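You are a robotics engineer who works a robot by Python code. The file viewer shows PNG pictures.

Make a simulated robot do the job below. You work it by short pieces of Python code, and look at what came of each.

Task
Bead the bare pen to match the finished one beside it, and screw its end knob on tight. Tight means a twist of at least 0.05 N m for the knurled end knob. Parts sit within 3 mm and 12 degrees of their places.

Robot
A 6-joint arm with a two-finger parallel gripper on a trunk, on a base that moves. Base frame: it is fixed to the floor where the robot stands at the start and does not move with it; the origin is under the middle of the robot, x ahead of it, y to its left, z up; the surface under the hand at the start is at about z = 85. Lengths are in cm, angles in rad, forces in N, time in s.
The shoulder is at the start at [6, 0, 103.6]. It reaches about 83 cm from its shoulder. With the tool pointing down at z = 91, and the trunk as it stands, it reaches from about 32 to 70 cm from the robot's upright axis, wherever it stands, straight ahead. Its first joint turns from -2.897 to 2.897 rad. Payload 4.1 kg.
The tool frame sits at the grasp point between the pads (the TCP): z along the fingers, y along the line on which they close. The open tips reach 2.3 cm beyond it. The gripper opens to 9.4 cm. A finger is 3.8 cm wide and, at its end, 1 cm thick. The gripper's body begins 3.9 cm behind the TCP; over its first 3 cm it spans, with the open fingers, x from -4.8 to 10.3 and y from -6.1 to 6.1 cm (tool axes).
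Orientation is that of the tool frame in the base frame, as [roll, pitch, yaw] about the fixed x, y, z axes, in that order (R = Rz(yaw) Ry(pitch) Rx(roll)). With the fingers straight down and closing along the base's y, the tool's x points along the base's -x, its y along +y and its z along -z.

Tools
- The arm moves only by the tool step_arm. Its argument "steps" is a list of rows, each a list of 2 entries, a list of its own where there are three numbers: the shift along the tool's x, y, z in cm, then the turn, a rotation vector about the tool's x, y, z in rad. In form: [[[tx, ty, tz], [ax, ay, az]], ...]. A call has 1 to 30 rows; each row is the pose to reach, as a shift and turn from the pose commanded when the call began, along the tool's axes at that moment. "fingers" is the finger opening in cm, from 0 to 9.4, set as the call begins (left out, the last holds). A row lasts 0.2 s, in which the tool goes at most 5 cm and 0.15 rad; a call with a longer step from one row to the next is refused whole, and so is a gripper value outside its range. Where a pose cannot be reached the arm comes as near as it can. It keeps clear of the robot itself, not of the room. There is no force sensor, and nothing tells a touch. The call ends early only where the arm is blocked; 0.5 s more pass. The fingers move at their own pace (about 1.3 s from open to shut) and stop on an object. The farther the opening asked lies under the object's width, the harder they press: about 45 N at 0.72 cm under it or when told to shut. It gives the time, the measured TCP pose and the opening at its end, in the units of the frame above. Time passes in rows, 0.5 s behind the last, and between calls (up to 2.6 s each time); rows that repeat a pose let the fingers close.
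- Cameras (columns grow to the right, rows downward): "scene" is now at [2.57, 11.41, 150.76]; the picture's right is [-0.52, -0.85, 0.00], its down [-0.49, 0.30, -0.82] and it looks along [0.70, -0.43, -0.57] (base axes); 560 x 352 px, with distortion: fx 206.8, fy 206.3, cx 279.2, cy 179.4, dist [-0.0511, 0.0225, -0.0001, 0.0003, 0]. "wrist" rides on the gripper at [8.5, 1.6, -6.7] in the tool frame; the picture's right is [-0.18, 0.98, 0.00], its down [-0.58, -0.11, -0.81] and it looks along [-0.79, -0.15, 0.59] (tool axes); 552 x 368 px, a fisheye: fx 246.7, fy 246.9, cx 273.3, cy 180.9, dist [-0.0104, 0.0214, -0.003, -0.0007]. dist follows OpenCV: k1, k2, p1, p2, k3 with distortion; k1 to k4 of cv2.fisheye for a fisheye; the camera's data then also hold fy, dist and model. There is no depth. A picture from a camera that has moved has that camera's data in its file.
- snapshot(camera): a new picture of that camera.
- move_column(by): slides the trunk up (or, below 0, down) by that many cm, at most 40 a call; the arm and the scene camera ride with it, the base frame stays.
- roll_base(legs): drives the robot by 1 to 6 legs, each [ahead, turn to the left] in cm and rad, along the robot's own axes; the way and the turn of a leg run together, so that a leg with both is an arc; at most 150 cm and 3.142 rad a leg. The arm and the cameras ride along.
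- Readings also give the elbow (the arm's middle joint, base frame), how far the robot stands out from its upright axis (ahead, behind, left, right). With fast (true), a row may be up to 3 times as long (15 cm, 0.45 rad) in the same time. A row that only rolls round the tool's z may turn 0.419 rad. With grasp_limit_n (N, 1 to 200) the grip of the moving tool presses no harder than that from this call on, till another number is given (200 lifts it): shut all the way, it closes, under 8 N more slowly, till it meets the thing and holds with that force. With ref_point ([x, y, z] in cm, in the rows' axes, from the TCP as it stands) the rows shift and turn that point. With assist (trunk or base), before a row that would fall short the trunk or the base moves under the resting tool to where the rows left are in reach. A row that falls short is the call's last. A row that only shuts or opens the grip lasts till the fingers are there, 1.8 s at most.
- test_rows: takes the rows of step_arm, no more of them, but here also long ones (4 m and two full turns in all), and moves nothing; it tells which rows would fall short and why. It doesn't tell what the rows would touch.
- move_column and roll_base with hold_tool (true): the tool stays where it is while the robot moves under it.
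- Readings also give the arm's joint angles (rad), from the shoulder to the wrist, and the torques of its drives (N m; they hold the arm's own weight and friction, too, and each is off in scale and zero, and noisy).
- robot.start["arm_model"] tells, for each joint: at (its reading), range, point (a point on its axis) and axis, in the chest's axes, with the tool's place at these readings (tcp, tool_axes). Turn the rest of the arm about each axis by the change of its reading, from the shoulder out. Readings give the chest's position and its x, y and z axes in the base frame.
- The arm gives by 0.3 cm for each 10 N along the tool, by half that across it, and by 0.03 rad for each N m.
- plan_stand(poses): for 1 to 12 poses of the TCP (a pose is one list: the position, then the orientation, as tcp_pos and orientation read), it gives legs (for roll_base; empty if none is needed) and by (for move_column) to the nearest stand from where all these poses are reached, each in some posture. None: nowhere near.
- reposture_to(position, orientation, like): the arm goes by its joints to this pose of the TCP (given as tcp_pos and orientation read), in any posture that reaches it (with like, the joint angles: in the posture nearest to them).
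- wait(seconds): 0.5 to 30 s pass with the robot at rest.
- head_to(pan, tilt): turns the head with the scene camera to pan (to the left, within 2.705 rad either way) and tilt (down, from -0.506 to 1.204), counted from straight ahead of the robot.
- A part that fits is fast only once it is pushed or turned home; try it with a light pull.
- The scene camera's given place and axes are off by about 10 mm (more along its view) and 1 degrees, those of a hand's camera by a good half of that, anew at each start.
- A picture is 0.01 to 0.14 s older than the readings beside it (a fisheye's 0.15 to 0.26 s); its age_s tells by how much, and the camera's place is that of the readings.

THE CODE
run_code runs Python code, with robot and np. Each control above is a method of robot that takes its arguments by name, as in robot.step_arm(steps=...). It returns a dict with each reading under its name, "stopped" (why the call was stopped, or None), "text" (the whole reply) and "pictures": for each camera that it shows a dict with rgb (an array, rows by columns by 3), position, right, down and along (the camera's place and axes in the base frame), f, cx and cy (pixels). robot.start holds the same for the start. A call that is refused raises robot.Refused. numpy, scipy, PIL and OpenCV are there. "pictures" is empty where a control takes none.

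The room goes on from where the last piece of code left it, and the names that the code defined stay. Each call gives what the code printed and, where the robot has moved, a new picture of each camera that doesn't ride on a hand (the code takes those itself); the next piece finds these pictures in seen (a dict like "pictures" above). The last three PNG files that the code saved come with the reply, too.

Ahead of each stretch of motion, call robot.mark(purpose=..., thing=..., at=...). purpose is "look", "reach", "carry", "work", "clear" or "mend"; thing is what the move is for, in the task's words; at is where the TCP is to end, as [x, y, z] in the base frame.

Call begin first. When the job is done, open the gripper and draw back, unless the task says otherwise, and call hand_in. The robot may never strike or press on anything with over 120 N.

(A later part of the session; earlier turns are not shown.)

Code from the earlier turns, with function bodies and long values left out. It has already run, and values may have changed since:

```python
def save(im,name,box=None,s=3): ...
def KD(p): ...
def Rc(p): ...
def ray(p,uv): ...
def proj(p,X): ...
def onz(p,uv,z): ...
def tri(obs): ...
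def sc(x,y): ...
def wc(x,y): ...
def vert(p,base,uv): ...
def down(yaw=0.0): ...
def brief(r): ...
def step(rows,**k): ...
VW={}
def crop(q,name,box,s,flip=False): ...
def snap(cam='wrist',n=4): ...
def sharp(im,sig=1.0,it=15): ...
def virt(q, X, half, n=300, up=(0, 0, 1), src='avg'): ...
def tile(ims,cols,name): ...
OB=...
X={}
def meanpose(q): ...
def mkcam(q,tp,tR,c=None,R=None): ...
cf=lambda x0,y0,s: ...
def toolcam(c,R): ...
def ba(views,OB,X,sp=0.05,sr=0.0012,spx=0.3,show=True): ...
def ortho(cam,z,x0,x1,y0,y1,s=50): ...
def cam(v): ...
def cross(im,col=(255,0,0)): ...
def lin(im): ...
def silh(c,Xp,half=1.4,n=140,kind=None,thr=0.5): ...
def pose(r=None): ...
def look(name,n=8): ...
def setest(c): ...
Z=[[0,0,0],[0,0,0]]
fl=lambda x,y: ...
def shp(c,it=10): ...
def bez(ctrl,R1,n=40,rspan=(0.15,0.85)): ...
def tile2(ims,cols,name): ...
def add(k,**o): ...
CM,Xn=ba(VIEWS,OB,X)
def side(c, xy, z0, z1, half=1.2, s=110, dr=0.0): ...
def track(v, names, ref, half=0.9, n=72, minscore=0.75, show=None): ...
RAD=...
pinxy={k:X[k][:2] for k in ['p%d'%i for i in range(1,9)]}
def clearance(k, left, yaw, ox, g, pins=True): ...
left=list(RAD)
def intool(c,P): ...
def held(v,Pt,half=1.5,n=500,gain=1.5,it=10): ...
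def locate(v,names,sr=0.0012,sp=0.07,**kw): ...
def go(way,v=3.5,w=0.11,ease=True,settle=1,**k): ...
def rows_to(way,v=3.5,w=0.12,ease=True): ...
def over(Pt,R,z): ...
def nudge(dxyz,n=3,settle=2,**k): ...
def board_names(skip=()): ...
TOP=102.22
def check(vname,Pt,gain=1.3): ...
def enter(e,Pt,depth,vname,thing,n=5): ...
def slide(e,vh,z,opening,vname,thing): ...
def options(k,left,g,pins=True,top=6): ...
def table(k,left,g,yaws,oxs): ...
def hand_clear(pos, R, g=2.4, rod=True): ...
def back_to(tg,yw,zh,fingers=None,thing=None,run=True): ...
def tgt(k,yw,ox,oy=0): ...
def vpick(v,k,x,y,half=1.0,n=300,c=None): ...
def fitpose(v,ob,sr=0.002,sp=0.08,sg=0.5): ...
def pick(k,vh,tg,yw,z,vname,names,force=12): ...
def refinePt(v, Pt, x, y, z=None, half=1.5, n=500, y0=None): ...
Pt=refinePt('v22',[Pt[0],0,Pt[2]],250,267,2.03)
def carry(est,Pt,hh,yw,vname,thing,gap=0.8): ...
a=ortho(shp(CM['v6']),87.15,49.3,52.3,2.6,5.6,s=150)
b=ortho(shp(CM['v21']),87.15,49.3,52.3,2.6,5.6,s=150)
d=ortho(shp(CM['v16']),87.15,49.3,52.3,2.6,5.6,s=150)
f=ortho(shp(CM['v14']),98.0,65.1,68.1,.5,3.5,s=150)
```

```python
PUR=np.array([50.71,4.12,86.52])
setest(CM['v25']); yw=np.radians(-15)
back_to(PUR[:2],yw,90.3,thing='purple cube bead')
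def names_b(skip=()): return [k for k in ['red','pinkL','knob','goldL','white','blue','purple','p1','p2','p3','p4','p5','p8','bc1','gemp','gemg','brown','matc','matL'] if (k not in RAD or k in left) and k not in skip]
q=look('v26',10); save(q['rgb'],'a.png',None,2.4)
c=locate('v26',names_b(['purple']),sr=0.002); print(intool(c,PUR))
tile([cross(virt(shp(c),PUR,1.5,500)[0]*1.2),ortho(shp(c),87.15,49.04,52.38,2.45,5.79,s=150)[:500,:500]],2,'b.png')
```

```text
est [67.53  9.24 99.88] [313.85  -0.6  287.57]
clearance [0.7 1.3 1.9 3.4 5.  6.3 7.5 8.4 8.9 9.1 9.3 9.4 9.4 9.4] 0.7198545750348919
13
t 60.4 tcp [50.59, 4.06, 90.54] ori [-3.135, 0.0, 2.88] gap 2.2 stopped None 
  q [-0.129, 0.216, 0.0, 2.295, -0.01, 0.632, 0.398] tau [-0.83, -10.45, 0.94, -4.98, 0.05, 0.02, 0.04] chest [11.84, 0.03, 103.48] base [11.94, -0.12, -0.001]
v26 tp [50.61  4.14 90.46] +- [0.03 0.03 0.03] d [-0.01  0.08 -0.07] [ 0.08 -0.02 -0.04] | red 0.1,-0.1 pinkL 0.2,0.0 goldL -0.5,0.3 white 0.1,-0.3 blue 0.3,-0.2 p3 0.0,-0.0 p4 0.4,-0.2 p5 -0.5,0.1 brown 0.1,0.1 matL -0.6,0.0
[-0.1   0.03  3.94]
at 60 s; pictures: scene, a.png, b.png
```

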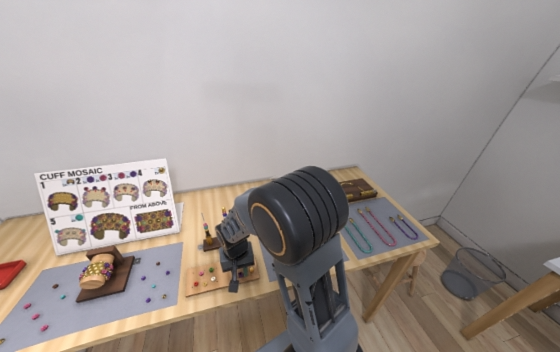

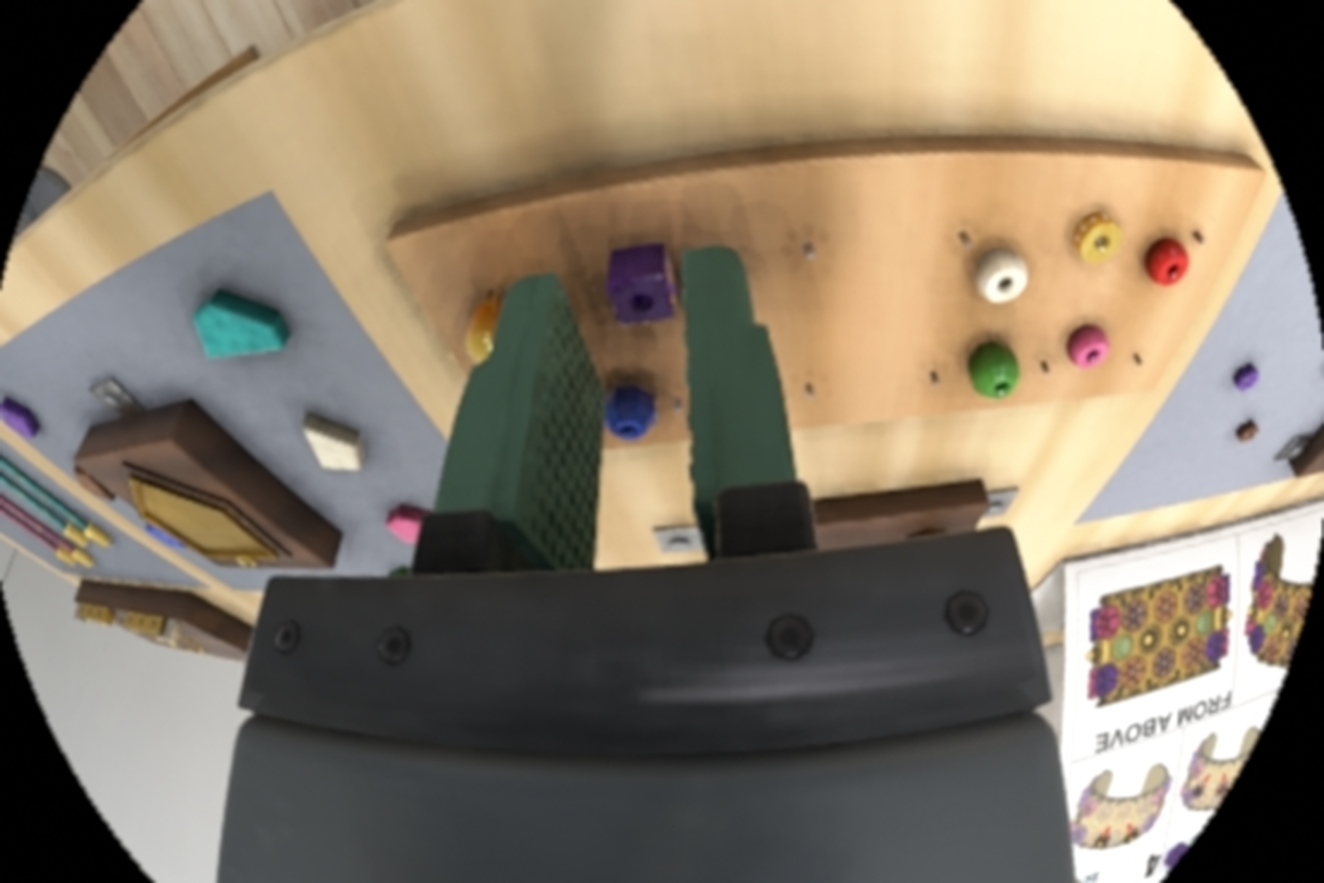

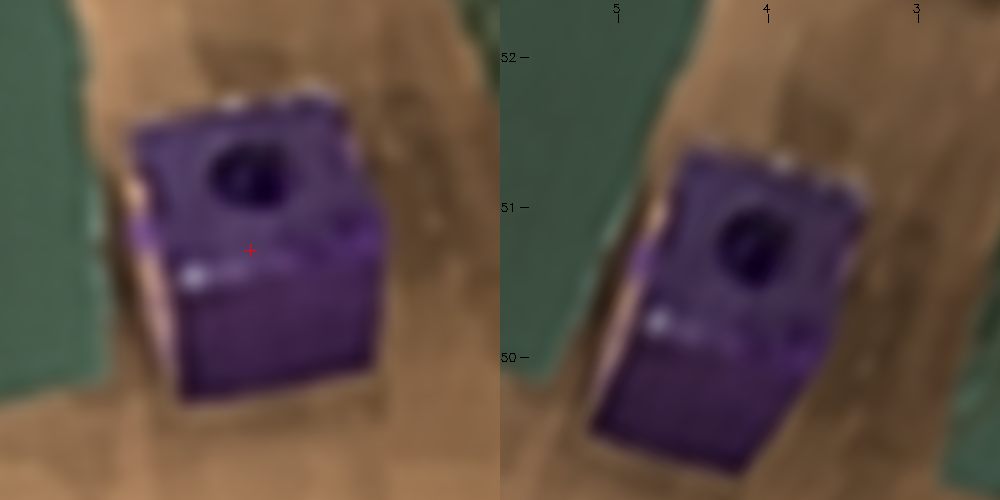

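```python
XP_old=X['purple'].copy(); X['purple']=PUR.copy()
Pt=pick('purple','v26',PUR[:2],yw,88.4,'v27',names_b(['purple']))
Pt[1]=0
tile([held('v27',Pt,gain=1.8),held('v27',Pt-[0,0,.63],gain=1.8)],2,'b.png')
```

```text
est [50.61  4.14 90.46] [-313.62    0.09  288.02]
t 61.4 tcp [50.75, 4.01, 88.4] ori [3.139, 0.005, 2.882] gap 2.2 stopped None 
  q [-0.12, 0.276, 0.0, 2.3, 0.0, 0.56, 0.38] tau [-0.98, -10.67, 0.99, -4.57, 0.07, 0.04, 0.05] chest [11.86, 0.02, 103.48] base [11.94, -0.12, -0.001]
t 62.8 tcp [50.75, 3.97, 88.43] ori [3.139, 0.005, 2.882] gap 1.26 stopped None 
  q [-0.122, 0.274, 0.0, 2.3, 0.0, 0.564, 0.382] tau [-0.64, -9.97, 1.01, -4.68, 0.06, 0.02, 0.03] chest [11.84, 0.03, 103.49] base [11.94, -0.12, -0.001]
v27 tp [50.86  4.09 88.38] +- [0.03 0.03 0.03] d [ 0.09  0.13 -0.06] [-0.04 -0.41  0.06] | red 0.3,-0.1 pinkL -0.1,-0.0 knob 1.3,-0.1 goldL -0.5,0.0 white -0.9,-0.6 p3 0.4,-0.3 p4 0.4,0.2 gemp 0.2,0.8 brown -0.0,0.2 matL -1.7,0.1
in tool [ 0.17 -0.02  1.86]
at 63 s; pictures: scene, b.png
```

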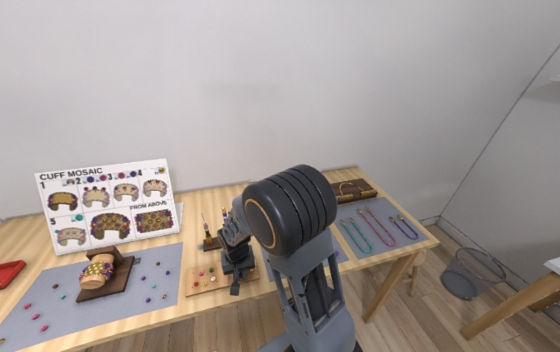

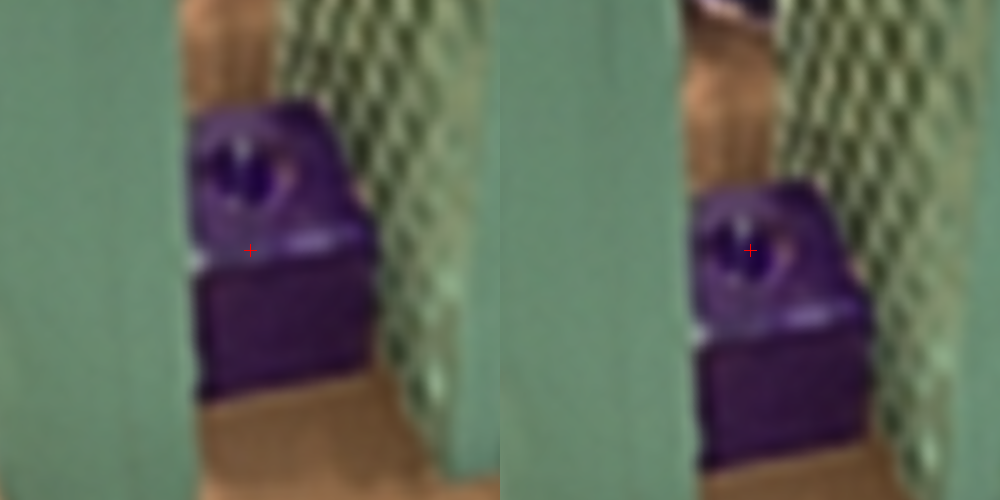

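```python
Pt=np.array([0.17,0.02,1.86])
e=carry(CM['v27'],Pt,.63,yw,'v28','purple cube bead')
left.remove('purple')
```

```text
est [50.86  4.09 88.38] [313.76   0.96 288.18]
clearance [9.4 9.3 8.9 8.9 8.4 8.2 8.1 6.5 5.1 3.9 3.1 2.5 1.8 1. ] 0.9599999999999911
15
t 66.3 tcp [68.59, 8.96, 105.38] ori [-3.138, -0.005, 2.882] gap 1.26 stopped None 
  q [-0.176, 0.506, 0.0, 1.351, -0.002, 1.292, 0.438] tau [-0.94, -16.53, 1.02, -7.12, 0.04, -0.02, 0.07] chest [11.86, 0.03, 103.48] base [11.94, -0.12, -0.001]
v28 tp [ 68.66   9.07 105.42] +- [0.05 0.06 0.05] d [0.08 0.16 0.04] [ 0.17 -0.12  0.01] | gemp 0.0,-0.1 gemg -0.2,-0.3 screwR 0.1,0.3 screwL -0.9,0.2 hfl 0.2,-1.6 bRn -0.4,0.5 bRf 0.6,0.2 bLf 0.4,-1.5 matL 0.1,0.3
rod - bead [ 0.09 -0.08  1.47]
at 66 s; pictures: scene, b.png
```

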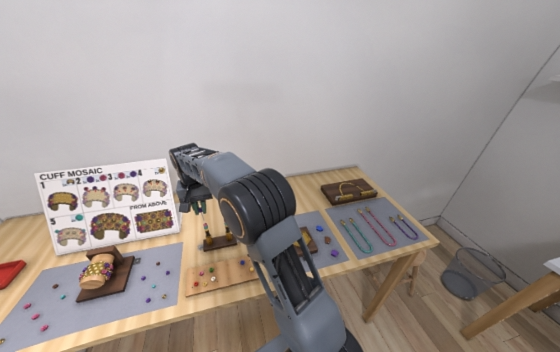

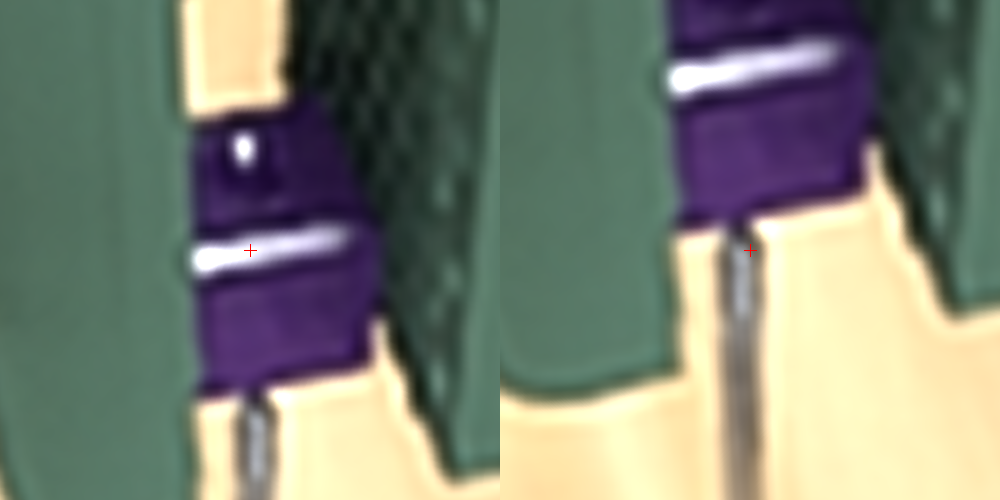

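```python
e=enter([0.05,-0.03],Pt,1.5,'v29','purple cube bead')
```

```text
t 67.8 tcp [68.55, 8.95, 103.94] ori [-3.138, -0.005, 2.882] gap 1.26 stopped None 
  q [-0.175, 0.513, 0.0, 1.388, -0.002, 1.248, 0.436] tau [-0.63, -16.23, 0.98, -7.46, 0.05, 0.12, 0.04] chest [11.85, 0.03, 103.48] base [11.94, -0.12, -0.001]
v29 tp [ 68.58   8.97 103.83] +- [0.04 0.06 0.05] d [ 0.02  0.11 -0.03] [ 0.23 -0.07  0.  ] | gemp 0.2,-0.3 gemg -0.2,-0.4 screwR 0.2,0.3 screwL -0.8,-0.0 hfl 0.2,-1.3 bRn -0.4,0.9 bRf 0.5,0.4 bLf 0.7,-1.2 matL -0.1,0.5
rod - bead [ 0.04  0.03 -0.11]
at 68 s; pictures: scene, b.png
```

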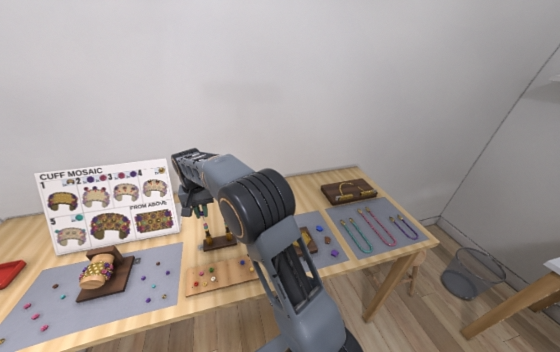

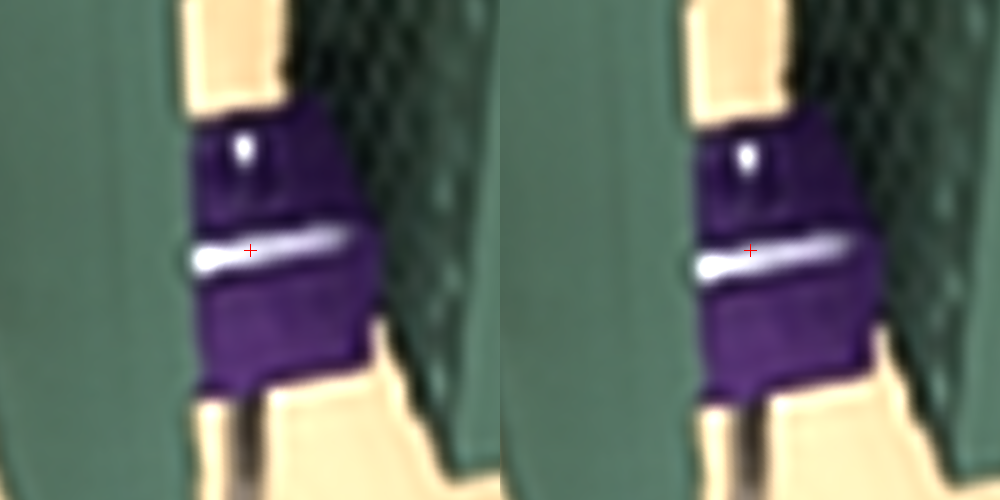

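```python
slide([0,0.02,0],'v29',100.0,2.1,'v30','purple cube bead')
# better place for the white bead and the gold spacer, from the steep and the side views
ims=[]
for v in ['v22','v16','v26']:
    c=shp(CM[v] if v!='v22' else mkcam(VW['v22'],*meanpose(VW['v22'])))
    ims.append(ortho(c,86.7,52,56,10.3,14.3,s=110)[:439,:439])
for v in ['v3','v16','v26']: ims.append(ortho(shp(CM[v]),86.32,51.8,55.8,13.2,17.2,s=110)[:439,:439])
tile(ims,3,'a.png')
table('white',left,2.1,range(-20,91,5),[-1.2,-.9,-.6,-.3,0,.3,.6,.9,1.2])
```

```text
est [ 68.58   8.97 103.83] [314.14  -0.48 288.26]
t 69.0 tcp [68.34, 8.83, 99.97] ori [-3.138, -0.005, 2.884] gap 1.26 stopped None 
  q [-0.173, 0.546, 0.0, 1.45, -0.002, 1.15, 0.435] tau [-0.14, -15.77, 0.99, -7.44, 0.05, 0.05, 0.0] chest [11.85, 0.03, 103.48] base [11.94, -0.12, -0.001]
t 69.8 tcp [68.36, 8.84, 99.96] ori [-3.138, -0.005, 2.884] gap 2.08 stopped None 
  q [-0.173, 0.546, 0.0, 1.45, -0.002, 1.15, 0.435] tau [-0.6, -16.53, 0.98, -7.15, 0.05, 0.08, 0.02] chest [11.85, 0.03, 103.48] base [11.94, -0.12, -0.001]
v30 tp [68.52  8.9  99.91] +- [0.06 0.06 0.05] d [ 0.1   0.12 -0.07] [ 0.28 -0.2   0.16] | gemp 0.2,-0.5 gemg -0.3,-0.7 matc 1.8,0.8 screwR 0.6,0.2 screwL -0.8,0.4 hfl 0.4,-1.0 bRn -0.3,0.6 bRf 0.3,0.3 bLn -2.0,-0.4 bLf 0.5,-0.5 matL 0.1,1.2
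            -1.20       -0.90       -0.60       -0.30        0.00        0.30        0.60        0.90        1.20
  -20 -0.71 green -0.41 green -0.11 green -0.10 p2    -0.10 p2    -0.10 p2    -0.10 p2    -0.10 p2    -0.10 p2   
  -15 -0.55 green -0.31 green -0.10 p2    -0.10 p2    -0.10 p2    -0.10 p2    -0.10 p2    -0.10 p2    -0.10 p2   
  -10 -0.28 green -0.12 green -0.10 p2    -0.10 p2    -0.10 p2    -0.10 p2    -0.10 p2    -0.10 p2    -0.10 p2   
   -5 -0.22 green -0.07 green -0.10 p2    -0.10 p2    -0.10 p2    -0.10 p2    -0.10 p2    -0.10 p2    -0.10 p2   
    0 -0.49 green -0.27 green -0.08 p2    -0.10 p2    -0.10 p2    -0.10 p2    -0.10 p2    -0.10 p2    -0.10 p2   
    5 -0.69 green -0.39 green -0.09 green -0.10 p2    -0.10 p2    -0.10 p2    -0.10 p2    -0.10 p2    -0.10 p2   
   10 -0.76 green -0.46 green -0.16 green -0.01 p2    -0.01 p2    -0.01 p2    -0.01 p2    -0.01 p2    -0.01 p2   
   15 -0.78 green -0.56 green -0.26 green  0.04 green  0.12 p2     0.12 p2     0.12 p2     0.12 p2     0.12 p2   
   20 -0.78 green -0.67 green -0.37 green -0.07 green  0.11 goldL  0.11 goldL  0.11 goldL  0.11 goldL  0.12 goldL
   25 -0.78 green -0.78 green -0.51 green -0.21 green  0.03 goldL  0.03 goldL  0.03 goldL  0.03 goldL  0.11 goldL
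   30 -0.78 green -0.78 green -0.67 green -0.37 green -0.07 green -0.07 goldL -0.07 goldL -0.01 goldL  0.15 goldL
   35 -0.65 green -0.65 green -0.65 green -0.52 green -0.24 green -0.19 goldL -0.15 goldL  0.02 goldL  0.25 goldL
   40 -0.45 green -0.45 green -0.45 green -0.45 green -0.33 goldL -0.31 goldL -0.14 goldL  0.11 goldL  0.31 p2   
   45 -0.49 goldL -0.49 goldL -0.49 goldL -0.49 goldL -0.49 goldL -0.31 goldL -0.04 goldL  0.18 p2     0.18 p2   
   50 -0.66 goldL -0.66 goldL -0.66 goldL -0.66 goldL -0.48 goldL -0.18 goldL  0.05 green  0.05 p2     0.05 p2   
   55 -0.68 goldL -0.68 goldL -0.68 goldL -0.61 goldL -0.31 goldL -0.07 p2    -0.07 p2    -0.07 p2    -0.07 p2   
   60 -0.68 goldL -0.68 goldL -0.68 goldL -0.45 goldL -0.15 goldL -0.10 p2    -0.10 p2    -0.10 p2    -0.10 p2   
   65 -0.68 goldL -0.68 goldL -0.62 goldL -0.32 goldL -0.10 p2    -0.10 p2    -0.10 p2    -0.10 p2    -0.10 p2   
   70 -0.68 goldL -0.68 goldL -0.50 goldL -0.20 goldL -0.10 p2    -0.10 p2    -0.10 p2    -0.10 p2    -0.10 p2   
   75 -0.68 goldL -0.68 goldL -0.40 goldL -0.10 goldL -0.10 p2    -0.10 p2    -0.10 p2    -0.10 p2    -0.10 p2   
   80 -0.68 goldL -0.63 goldL -0.33 goldL -0.10 p2    -0.10 p2    -0.10 p2    -0.10 p2    -0.10 p2    -0.10 p2   
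   85 -0.52 goldL -0.49 goldL -0.24 goldL -0.10 p2    -0.10 p2    -0.10 p2    -0.10 p2    -0.10 p2    -0.10 p2   
   90 -0.27 goldL -0.24 goldL -0.10 p2    -0.10 p2    -0.10 p2    -0.10 p2    -0.10 p2    -0.10 p2    -0.10 p2
at 70 s; pictures: scene, b.png, a.png
```

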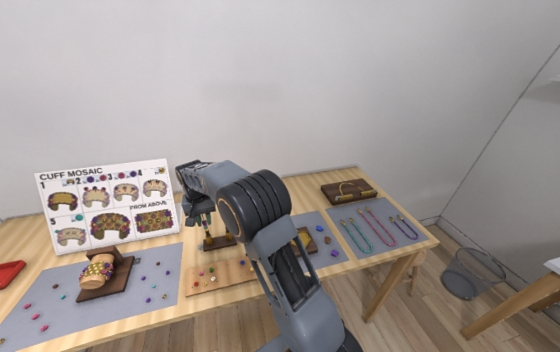

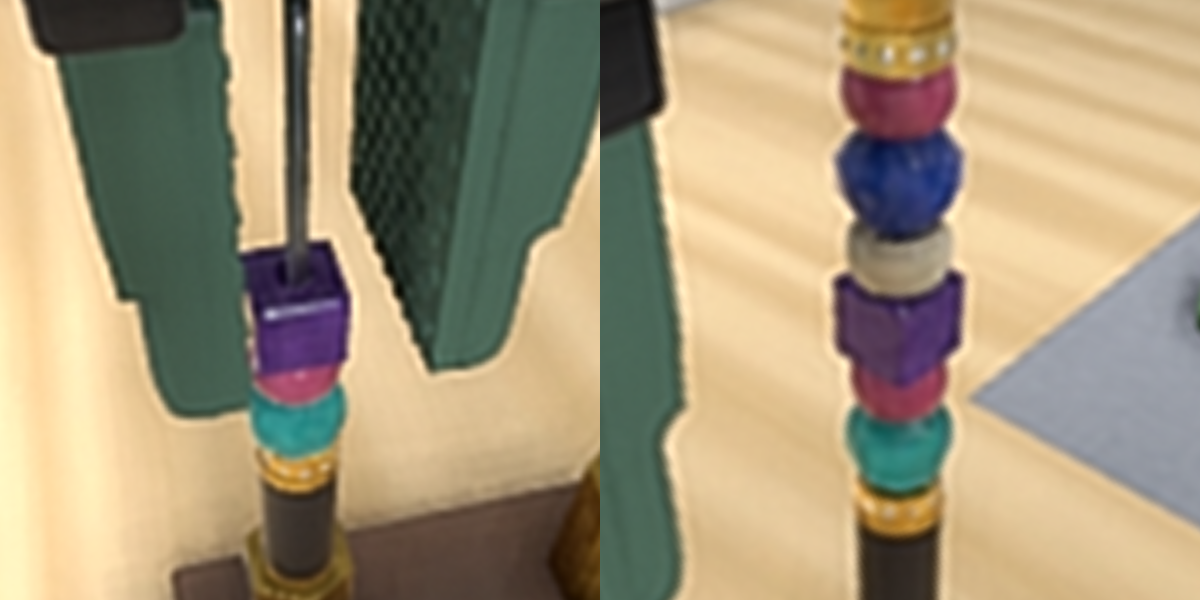

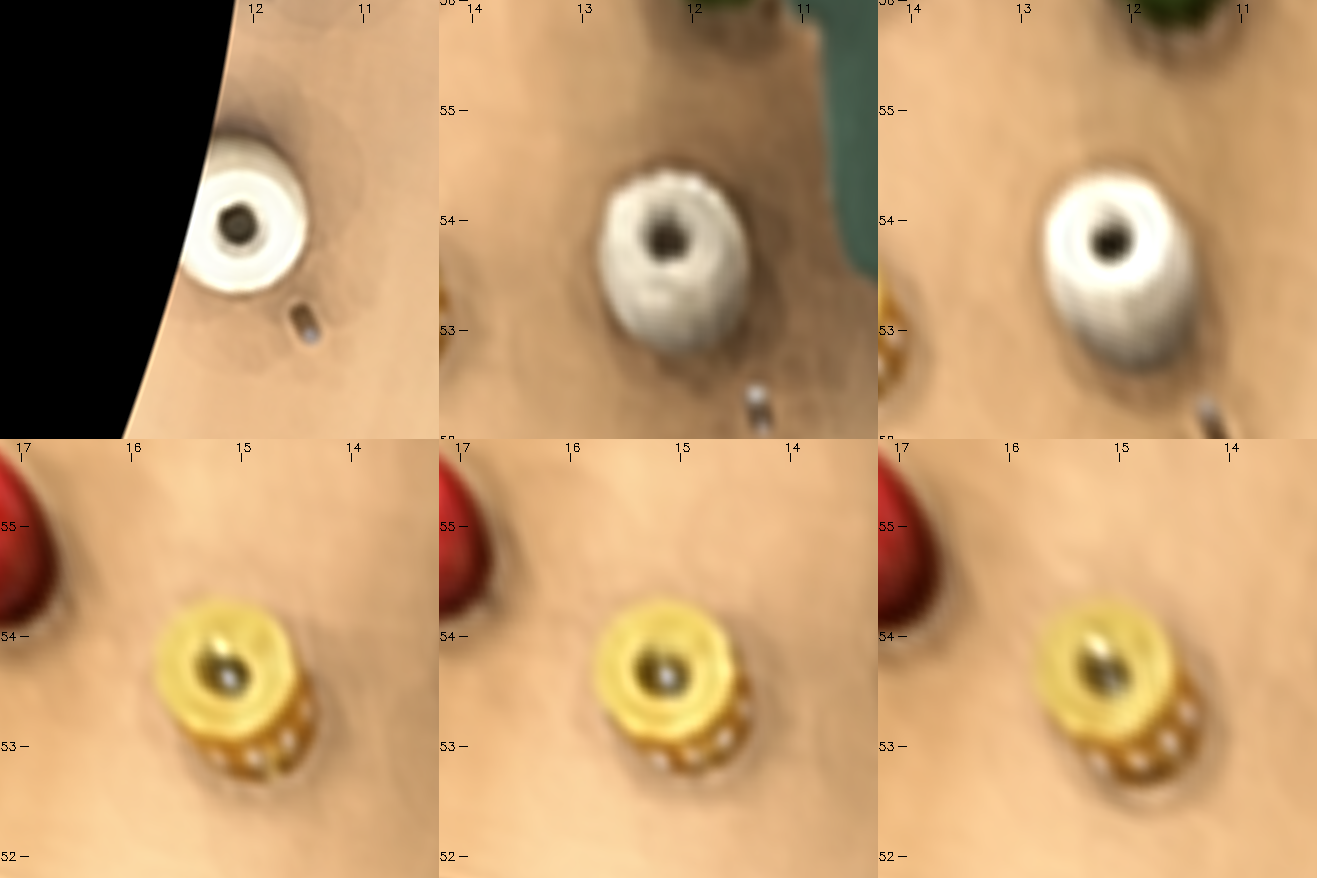

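```python
XT={k:X[k].copy() for k in RAD}
XT['white']=np.array([53.88,12.19,86.3]); XT['goldL']=np.array([53.70,15.15,86.1])
def clearance(k,left,yaw,ox,g,pins=True):
    fw=np.array([np.cos(yaw),np.sin(yaw)]); sd=np.array([-fw[1],fw[0]]); t=XT[k][:2]-ox*fw; out=[]
    obs=[(n,XT[n][:2],RAD[n]) for n in left if n!=k]+([(n,p_,.1) for n,p_ in pinxy.items() if np.linalg.norm(p_-XT[k][:2])>.5] if pins else [])
    for n,p_,r_ in obs:
        a=abs((p_-t)@fw); b=abs((p_-t)@sd); lo=RAD[k]-.08
        out.append((np.hypot(max(a-1.9,0),max(b-(g/2+1.0),lo-b,0))-r_,n))
    return min(out)
def tgt(k,yw,ox,oy=0): return XT[k][:2]-ox*np.array([np.cos(yw),np.sin(yw)])+oy*np.array([-np.sin(yw),np.cos(yw)])
yw=np.radians(42); print(clearance('white',left,yw,1.05,2.1))
setest(CM['v30'])
back_to(tgt('white',yw,1.05),yw,90.2,thing='white bead')
q=look('v31',10); save(q['rgb'],'a.png',None,2.4)
c=locate('v31',names_b(['white'])+['p6','p7','p9','screwL','screwR'],sr=0.002); print(intool(c,XT['white']))
tile([cross(virt(shp(c),XT['white'],1.5,500)[0]*1.1),ortho(shp(c),86.7,52.21,55.55,10.52,13.86,s=150)[:500,:500]],2,'b.png')
```

```text
(np.float64(0.2974137139203258), 'p2')
est [68.52  8.9  99.91] [314.15  -0.32 288.43]
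clearance [0.8 1.4 1.8 2.6 3.6 4.5 5.4 6.2 6.2 6.2 5.9 6.  6.  6. ] 0.7732344535963372
16
t 73.5 tcp [53.11, 11.76, 90.44] ori [3.138, -0.007, -2.417] gap 2.08 stopped None 
  q [-0.321, 0.319, 0.0, 2.143, 0.002, 0.686, -0.405] tau [-0.98, -11.33, 0.96, -5.74, 0.01, 0.16, 0.07] chest [11.86, 0.03, 103.48] base [11.94, -0.12, -0.001]
v31 tp [53.1  11.67 90.45] +- [0.02 0.03 0.03] d [-0.   -0.04  0.02] [ 0.11  0.08 -0.24] | blue -0.2,-0.6 p2 6.1,0.4 p3 -0.4,0.6 p8 0.1,-0.3 bc1 -0.1,-0.5 matc 0.2,-0.1 p7 -1.3,1.2
[-0.95 -0.15  4.15]
at 74 s; pictures: scene, a.png, b.png
```

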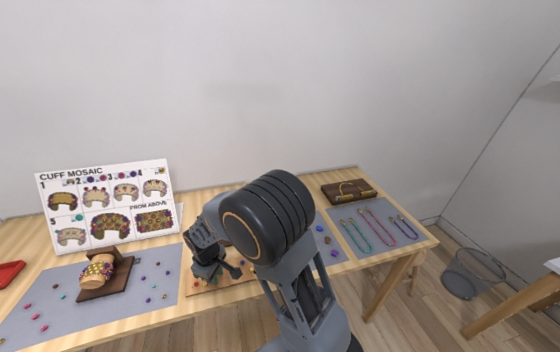

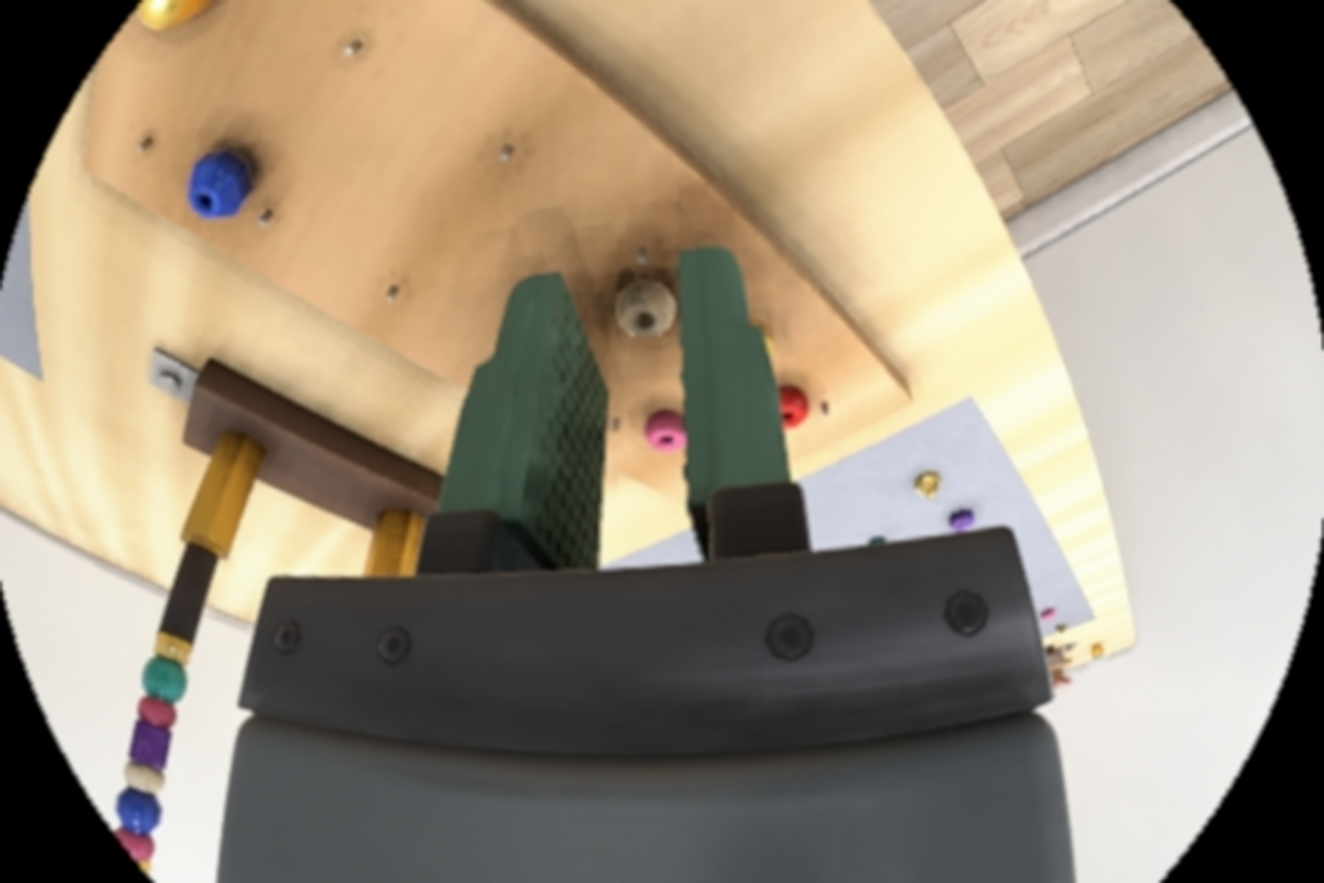

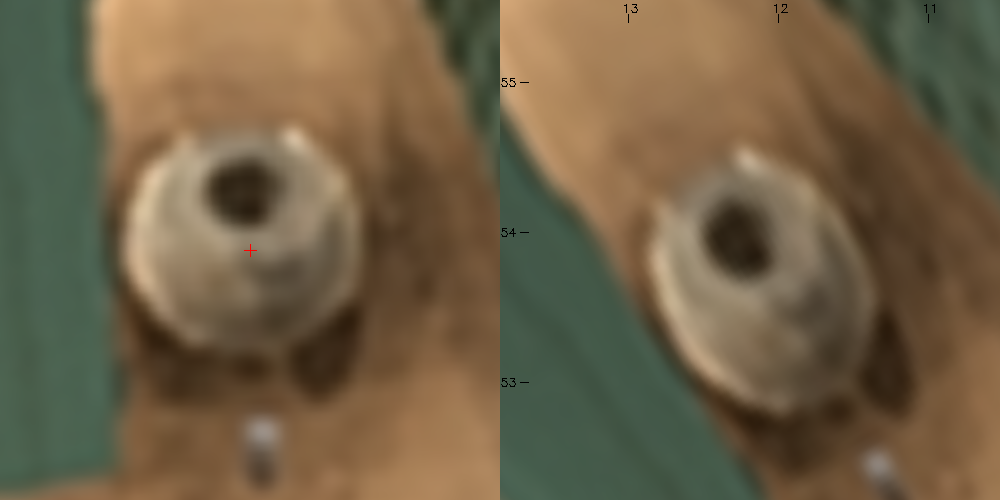

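```python
X['p10']=np.r_[pinxy['p10'],86.06]
def anchor(v,names):
    for k in names: OB.setdefault(k,{})[v]=proj(CM[v],X[k])
nm=['blue','p8','p7','p6','p1','p10','screwR','matc','bc1','p3']; anchor('v31',nm)
XT['white']=np.array([53.94,12.25,86.3])
def pick(k,vh,tg,yw,z,vname,names,force=12):
    setest(CM[vh]); 
    go([([tg[0],tg[1],z+0.9],down(yw)),([tg[0],tg[1],z],down(yw))],v=1.0,settle=0)
    step([Z],fingers=0,grasp_limit_n=force)
    look(vname,12); c=locate(vname,names,sr=0.002); Pt=intool(c,XT[k]); print('in tool',Pt); return Pt
Pt=pick('white','v31',tgt('white',yw,1.0),yw,88.27,'v32',nm)
Pt[1]=0
tile([held('v32',Pt,gain=1.8)],1,'b.png')
```

```text
est [53.1  11.67 90.45] [ 313.59   -0.6  -241.83]
t 74.6 tcp [53.22, 11.61, 88.34] ori [-3.139, -0.002, -2.406] gap 2.08 stopped None 
  q [-0.321, 0.374, 0.0, 2.15, -0.009, 0.618, -0.407] tau [-0.36, -10.38, 0.9, -4.52, 0.1, 0.14, -0.01] chest [11.84, 0.02, 103.49] base [11.94, -0.12, -0.001]
t 75.8 tcp [53.08, 11.68, 88.37] ori [3.141, 0.001, -2.406] gap 1.37 stopped None 
  q [-0.318, 0.37, 0.0, 2.154, 0.0, 0.616, -0.417] tau [-0.02, -11.06, 1.07, -3.9, -0.26, 0.35, 0.02] chest [11.85, 0.04, 103.48] base [11.94, -0.12, -0.001]
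v32 tp [53.23 11.62 88.29] +- [0.02 0.02 0.03] d [ 0.11 -0.04 -0.04] [ 0.2   0.3  -0.09] | blue 0.6,-0.6 p8 -0.2,0.2 p7 0.7,-0.7 p6 -0.2,0.2 p1 0.2,0.1 p10 -7.3,9.6 screwR -0.2,-0.4 bc1 0.7,1.4 p3 -0.3,-1.0
in tool [-0.95 -0.02  2.  ]
at 76 s; pictures: scene, b.png
```

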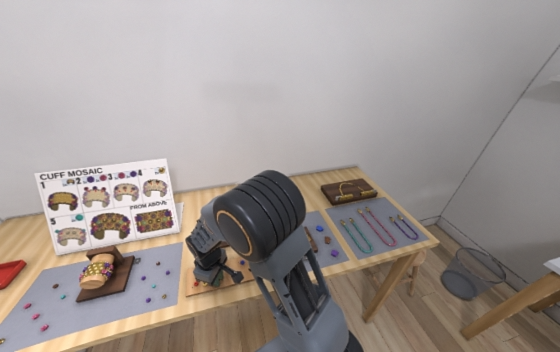

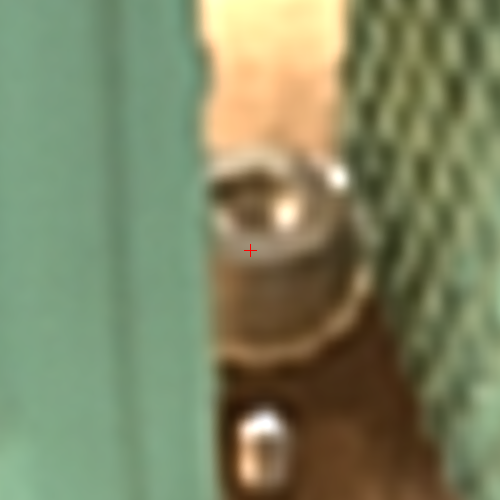

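```python
Pt=refinePt('v32',Pt,250,254); print(Pt)
e=carry(CM['v32'],Pt,.42,0.12,'v33','white bead')
left.remove('white')
```

```text
[-0.91  0.01  2.  ]
est [53.23 11.62 88.29] [ 313.75    0.06 -240.61]
clearance [5.9 5.9 5.8 6.2 6.6 7.4 7.8 6.9 5.8 4.6 3.4 2.4 1.7 0.9] 0.8853230030815924
14
t 79.1 tcp [67.47, 8.98, 105.6] ori [-3.135, 0.007, -3.021] gap 1.37 stopped None 
  q [-0.182, 0.456, 0.0, 1.424, -0.007, 1.255, 0.061] tau [-0.5, -15.33, 1.05, -7.33, 0.04, -0.01, 0.0] chest [11.86, 0.02, 103.48] base [11.94, -0.12, -0.001]
v33 tp [ 67.37   8.98 105.53] +- [0.05 0.05 0.04] d [-0.09 -0.   -0.05] [ 0.23  0.04 -0.16] | gemg 0.2,0.0 matc -0.4,0.1 screwR 0.3,0.1 screwL -0.1,-0.1 hfl -0.6,0.4 bRn 0.3,-0.4 bRf -0.0,-0.3 bLn -0.2,0.1 bLf -0.0,0.0 matL -0.1,0.0 brown 0.6,-0.1
rod - bead [-0.08 -0.01  1.46]
at 79 s; pictures: scene, b.png
```

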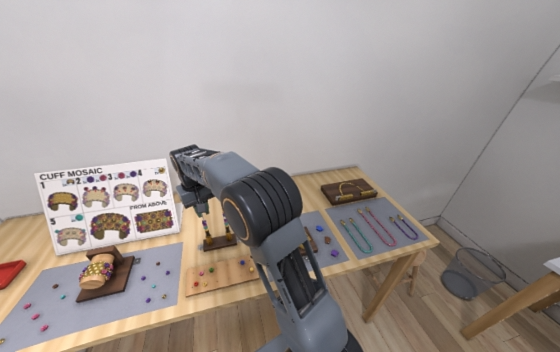

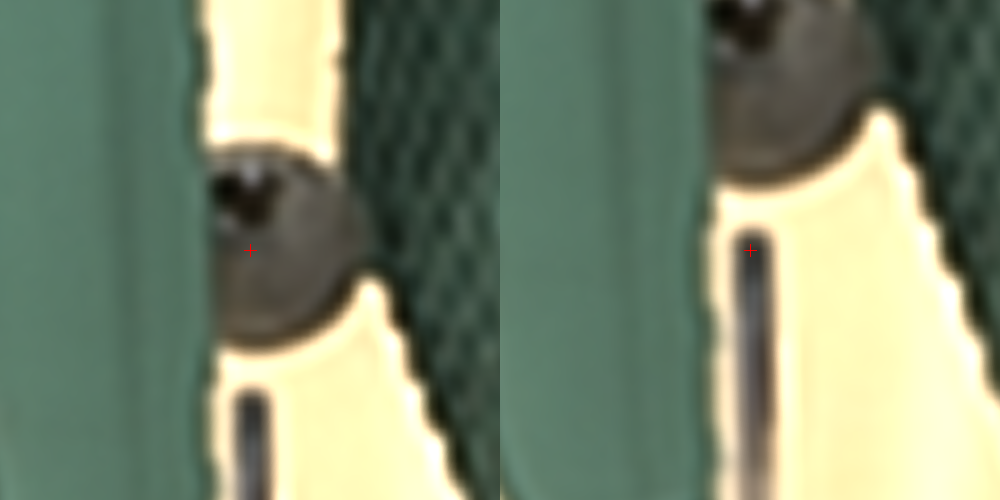

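```python
e=enter([-0.11,-0.02],Pt,1.65,'v34','white bead')
```

```text
t 80.6 tcp [67.49, 8.71, 103.88] ori [-3.135, 0.007, -3.021] gap 1.37 stopped None 
  q [-0.178, 0.473, 0.0, 1.45, -0.007, 1.213, 0.059] tau [-0.64, -16.07, 1.02, -7.44, 0.01, 0.07, 0.04] chest [11.85, 0.03, 103.48] base [11.94, -0.12, -0.001]
v34 tp [ 67.53   8.83 103.74] +- [0.04 0.05 0.04] d [ 0.    0.04 -0.06] [ 0.33 -0.05 -0.07] | gemg 0.2,0.0 matc -0.4,0.3 screwR 0.3,0.0 screwL -0.2,-0.2 hfl -0.6,0.3 bRn 0.3,-0.3 bRf 0.1,-0.4 bLn 0.1,0.2 bLf -0.1,0.3 matL -0.2,-0.2 brown 0.4,-0.1
rod - bead [ 0.05  0.14 -0.34]
at 81 s; pictures: scene, b.png
```

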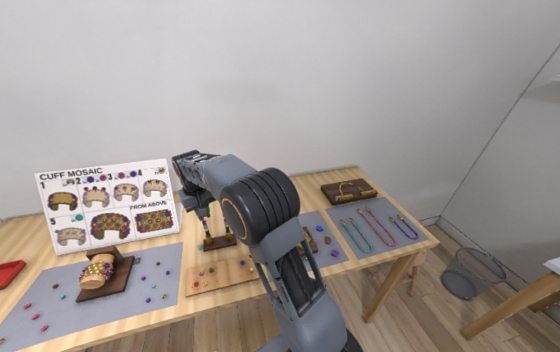

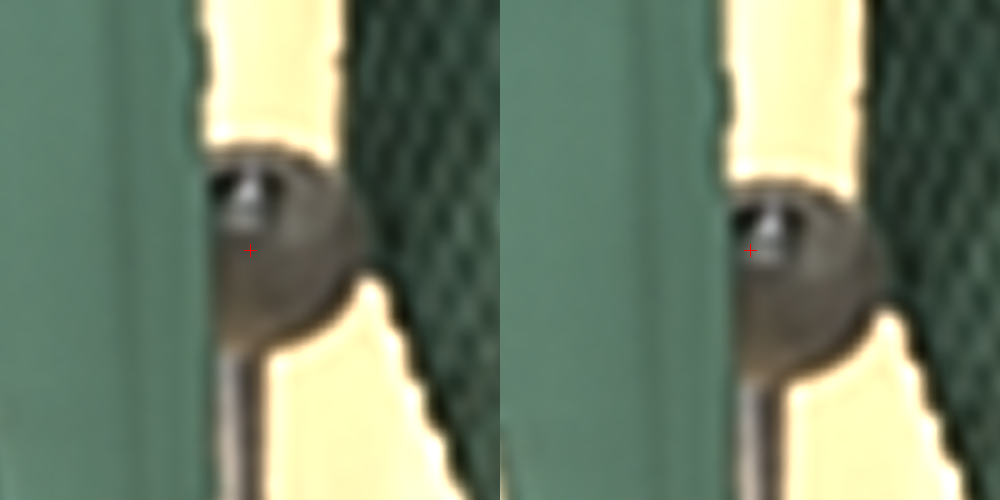

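```python
slide([0.03,0.13,0],'v34',100.6,2.3,'v35','white bead')
ims=[]
for v in ['v31','v16','v2']:
    c=shp(CM[v],15); ims.append(ortho(c,86.65,53.1,56.1,.2,3.2,s=140)[:419,:419]*1.4)
for v in ['v31','v16','v2']:
    c=shp(CM[v],15); ims.append(cross(virt(c,X['blue'],1.2,419)[0]*1.4))
tile(ims,3,'a.png')
table('blue',left,2.3,range(-90,91,10),[-.9,-.6,-.3,0,.3,.6,.9])
```

```text
est [ 67.53   8.83 103.74] [-313.84    0.87 -302.07]
t 81.9 tcp [67.47, 9.05, 100.67] ori [-3.135, 0.007, -3.021] gap 1.37 stopped None 
  q [-0.182, 0.501, 0.0, 1.501, -0.009, 1.133, 0.065] tau [-0.5, -15.82, 0.95, -7.45, 0.06, 0.12, 0.02] chest [11.86, 0.03, 103.48] base [11.94, -0.12, -0.001]
t 82.6 tcp [67.47, 9.06, 100.66] ori [-3.135, 0.007, -3.021] gap 2.29 stopped None 
  q [-0.183, 0.501, 0.0, 1.501, -0.009, 1.133, 0.065] tau [-0.62, -15.78, 0.97, -7.18, 0.03, 0.08, 0.03] chest [11.85, 0.03, 103.48] base [11.94, -0.12, -0.001]
v35 tp [ 67.48   9.02 100.63] +- [0.04 0.04 0.04] d [-0.04 -0.01 -0.04] [ 0.21 -0.02 -0.15] | gemg 0.3,-0.2 matc -0.3,0.6 screwR 0.4,0.2 screwL -0.2,-0.2 hfl -0.9,0.2 bRn 0.2,-0.5 bRf -0.1,-0.5 bLn -0.1,-0.2 bLf 0.1,0.5 matL -0.2,0.1 brown 0.6,0.0
            -0.90       -0.60       -0.30        0.00        0.30        0.60        0.90
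  -90 -0.02 p7    -0.10 p7    -0.10 p7    -0.10 p7    -0.10 p7    -0.10 p7    -0.10 p7   
  -80 -0.10 p7    -0.10 p7    -0.10 p7    -0.10 p7    -0.10 p7    -0.10 p7    -0.10 p7   
  -70 -0.10 p7    -0.10 p7    -0.10 p7    -0.10 p7    -0.10 p7    -0.10 p7    -0.10 p7   
  -60 -0.10 p7    -0.10 p7    -0.10 p7    -0.10 p7    -0.10 p7    -0.10 p7    -0.10 p7   
  -50 -0.10 p7    -0.10 p7    -0.10 p7    -0.10 p7    -0.10 p7    -0.10 p7    -0.10 p7   
  -40 -0.10 p7    -0.10 p7    -0.10 p7    -0.10 p7    -0.10 p7    -0.10 p7    -0.10 p7   
  -30 -0.10 p7    -0.10 p7    -0.10 p7    -0.10 p7    -0.10 p7    -0.10 p7    -0.10 p7   
  -20 -0.10 p7    -0.10 p7    -0.10 p7    -0.10 p7    -0.10 p7    -0.10 p7    -0.10 p7   
  -10 -0.10 p7    -0.10 p7    -0.10 p7    -0.10 p7    -0.10 p7    -0.10 p7    -0.10 p7   
    0 -0.10 p7    -0.10 p7    -0.10 p7    -0.10 p7    -0.10 p7    -0.10 p7    -0.10 p7   
   10 -0.10 p7    -0.10 p7    -0.10 p7    -0.10 p7    -0.10 p7    -0.10 p7    -0.02 p7   
   20 -0.08 p7    -0.08 p7    -0.08 p7    -0.08 p7    -0.08 p7    -0.08 p7     0.12 p7   
   30  0.14 p7    -0.05 p8    -0.06 p8    -0.06 p8    -0.06 p8    -0.06 p8    -0.06 p8   
   40  0.38 p7     0.30 p8    -0.00 p8    -0.10 p8    -0.10 p8    -0.10 p8    -0.10 p8   
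   50  0.62 p7     0.61 p8     0.31 p8     0.01 p8    -0.10 p8    -0.10 p8    -0.10 p8   
   60  0.38 p7     0.38 p7     0.38 p7     0.25 p8    -0.05 p8    -0.10 p8    -0.10 p8   
   70  0.14 p7     0.14 p7     0.14 p7     0.14 p7     0.13 p8    -0.10 p8    -0.10 p8   
   80 -0.08 p7    -0.08 p7    -0.08 p7    -0.08 p7    -0.08 p7    -0.08 p7     0.12 p7   
   90 -0.10 p7    -0.10 p7    -0.10 p7    -0.10 p7    -0.10 p7    -0.10 p7    -0.02 p7
at 83 s; pictures: scene, b.png, a.png
```

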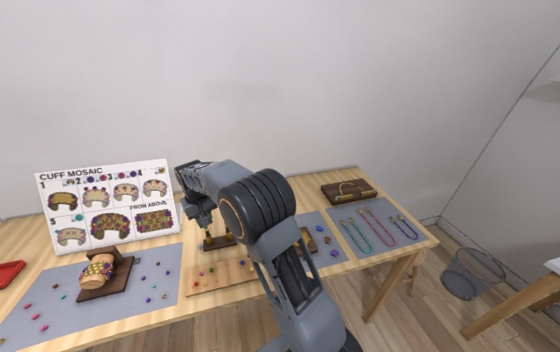

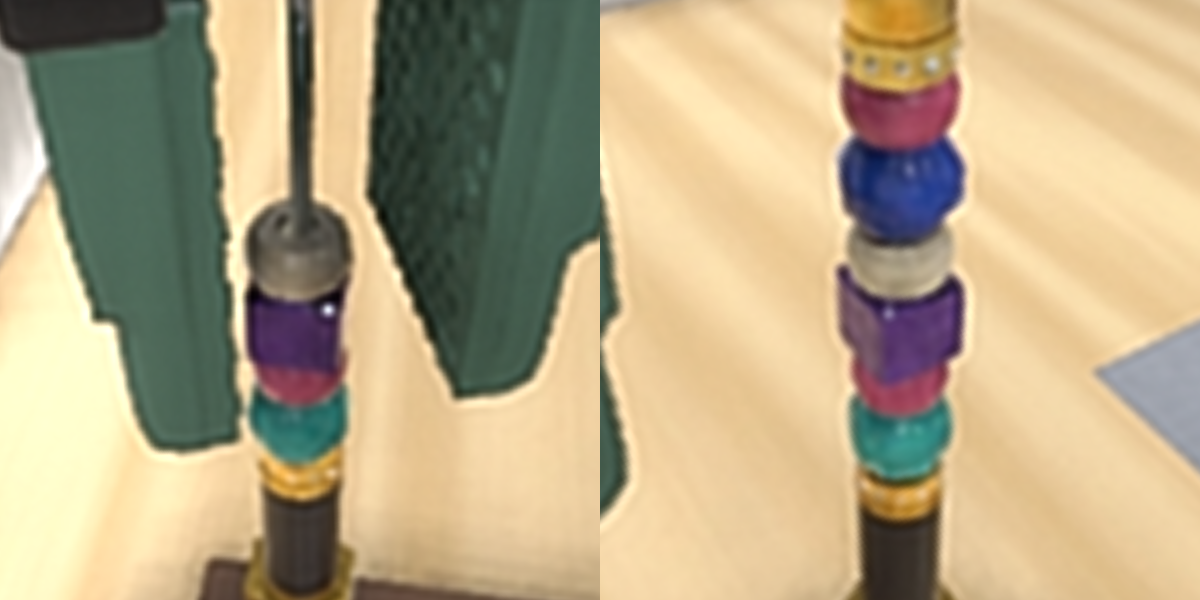

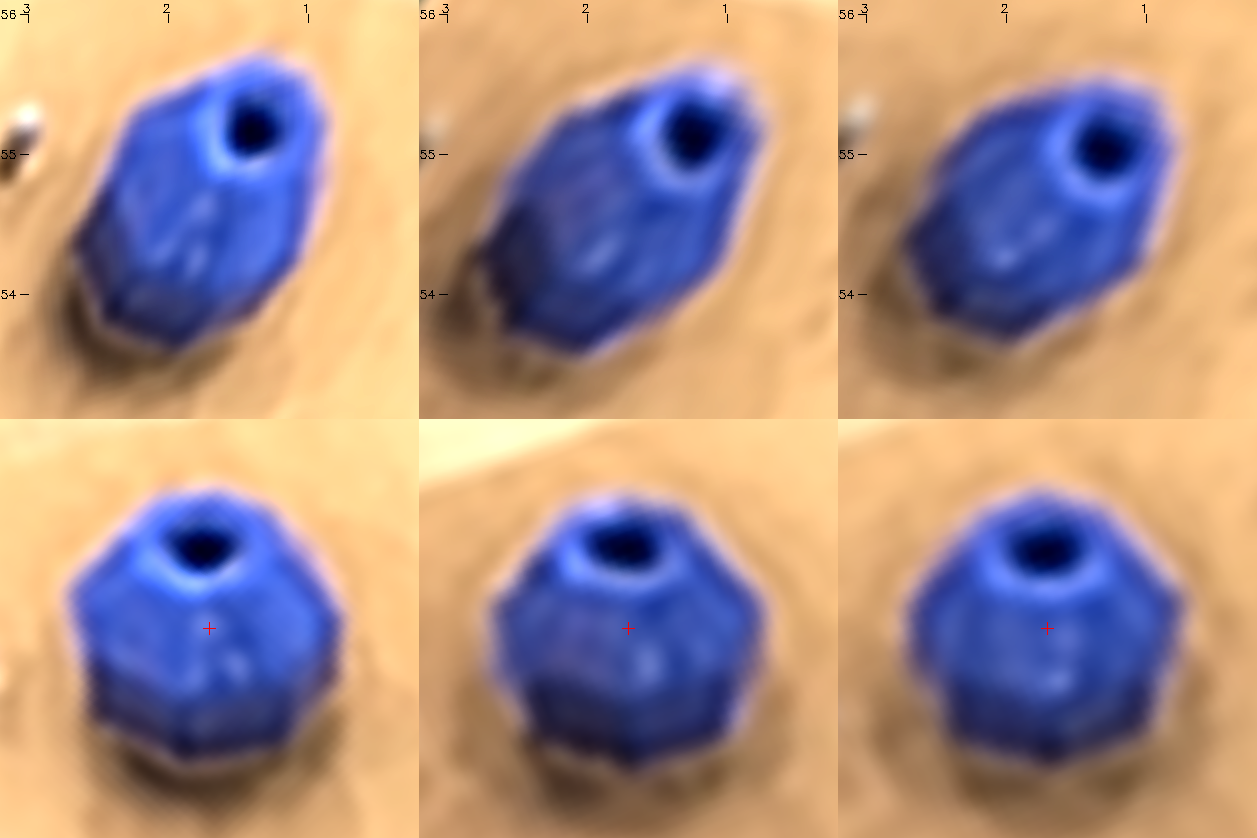

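```python
XT['blue']=np.array([54.61,1.75,86.62])
yw=np.radians(63); print(clearance('blue',left,yw,-.35,2.3))
setest(CM['v35'])
back_to(tgt('blue',yw,-.35),yw,90.4,thing='blue bead')
q=look('v36',10); save(q['rgb'],'a.png',None,2.4)
c=cam('v36')
ks=['blue','p1','p2','p6','p7','p8','p10','knob','screwR','bRn','goldL','red']
tile([cross(virt(shp(c),X[k],1.0,300)[0]*1.1) for k in ks],4,'b.png')
```

```text
(np.float64(0.2932472469425036), 'p7')
est [ 67.48   9.02 100.63] [-313.79    0.85 -302.13]
clearance [1.5 2.1 2.6 2.9 2.9 2.8 2.6 2.4 2.5 3.  2.9 3.  3.  3. ] 1.5014002379149995
16
t 86.3 tcp [54.73, 2.02, 90.58] ori [3.138, -0.005, -2.039] gap 2.29 stopped None 
  q [-0.056, 0.311, 0.0, 2.15, -0.005, 0.686, -1.042] tau [-0.61, -11.07, 0.99, -5.1, 0.02, 0.0, 0.03] chest [11.85, 0.03, 103.48] base [11.94, -0.12, -0.001]
at 86 s; pictures: scene, a.png, b.png
```

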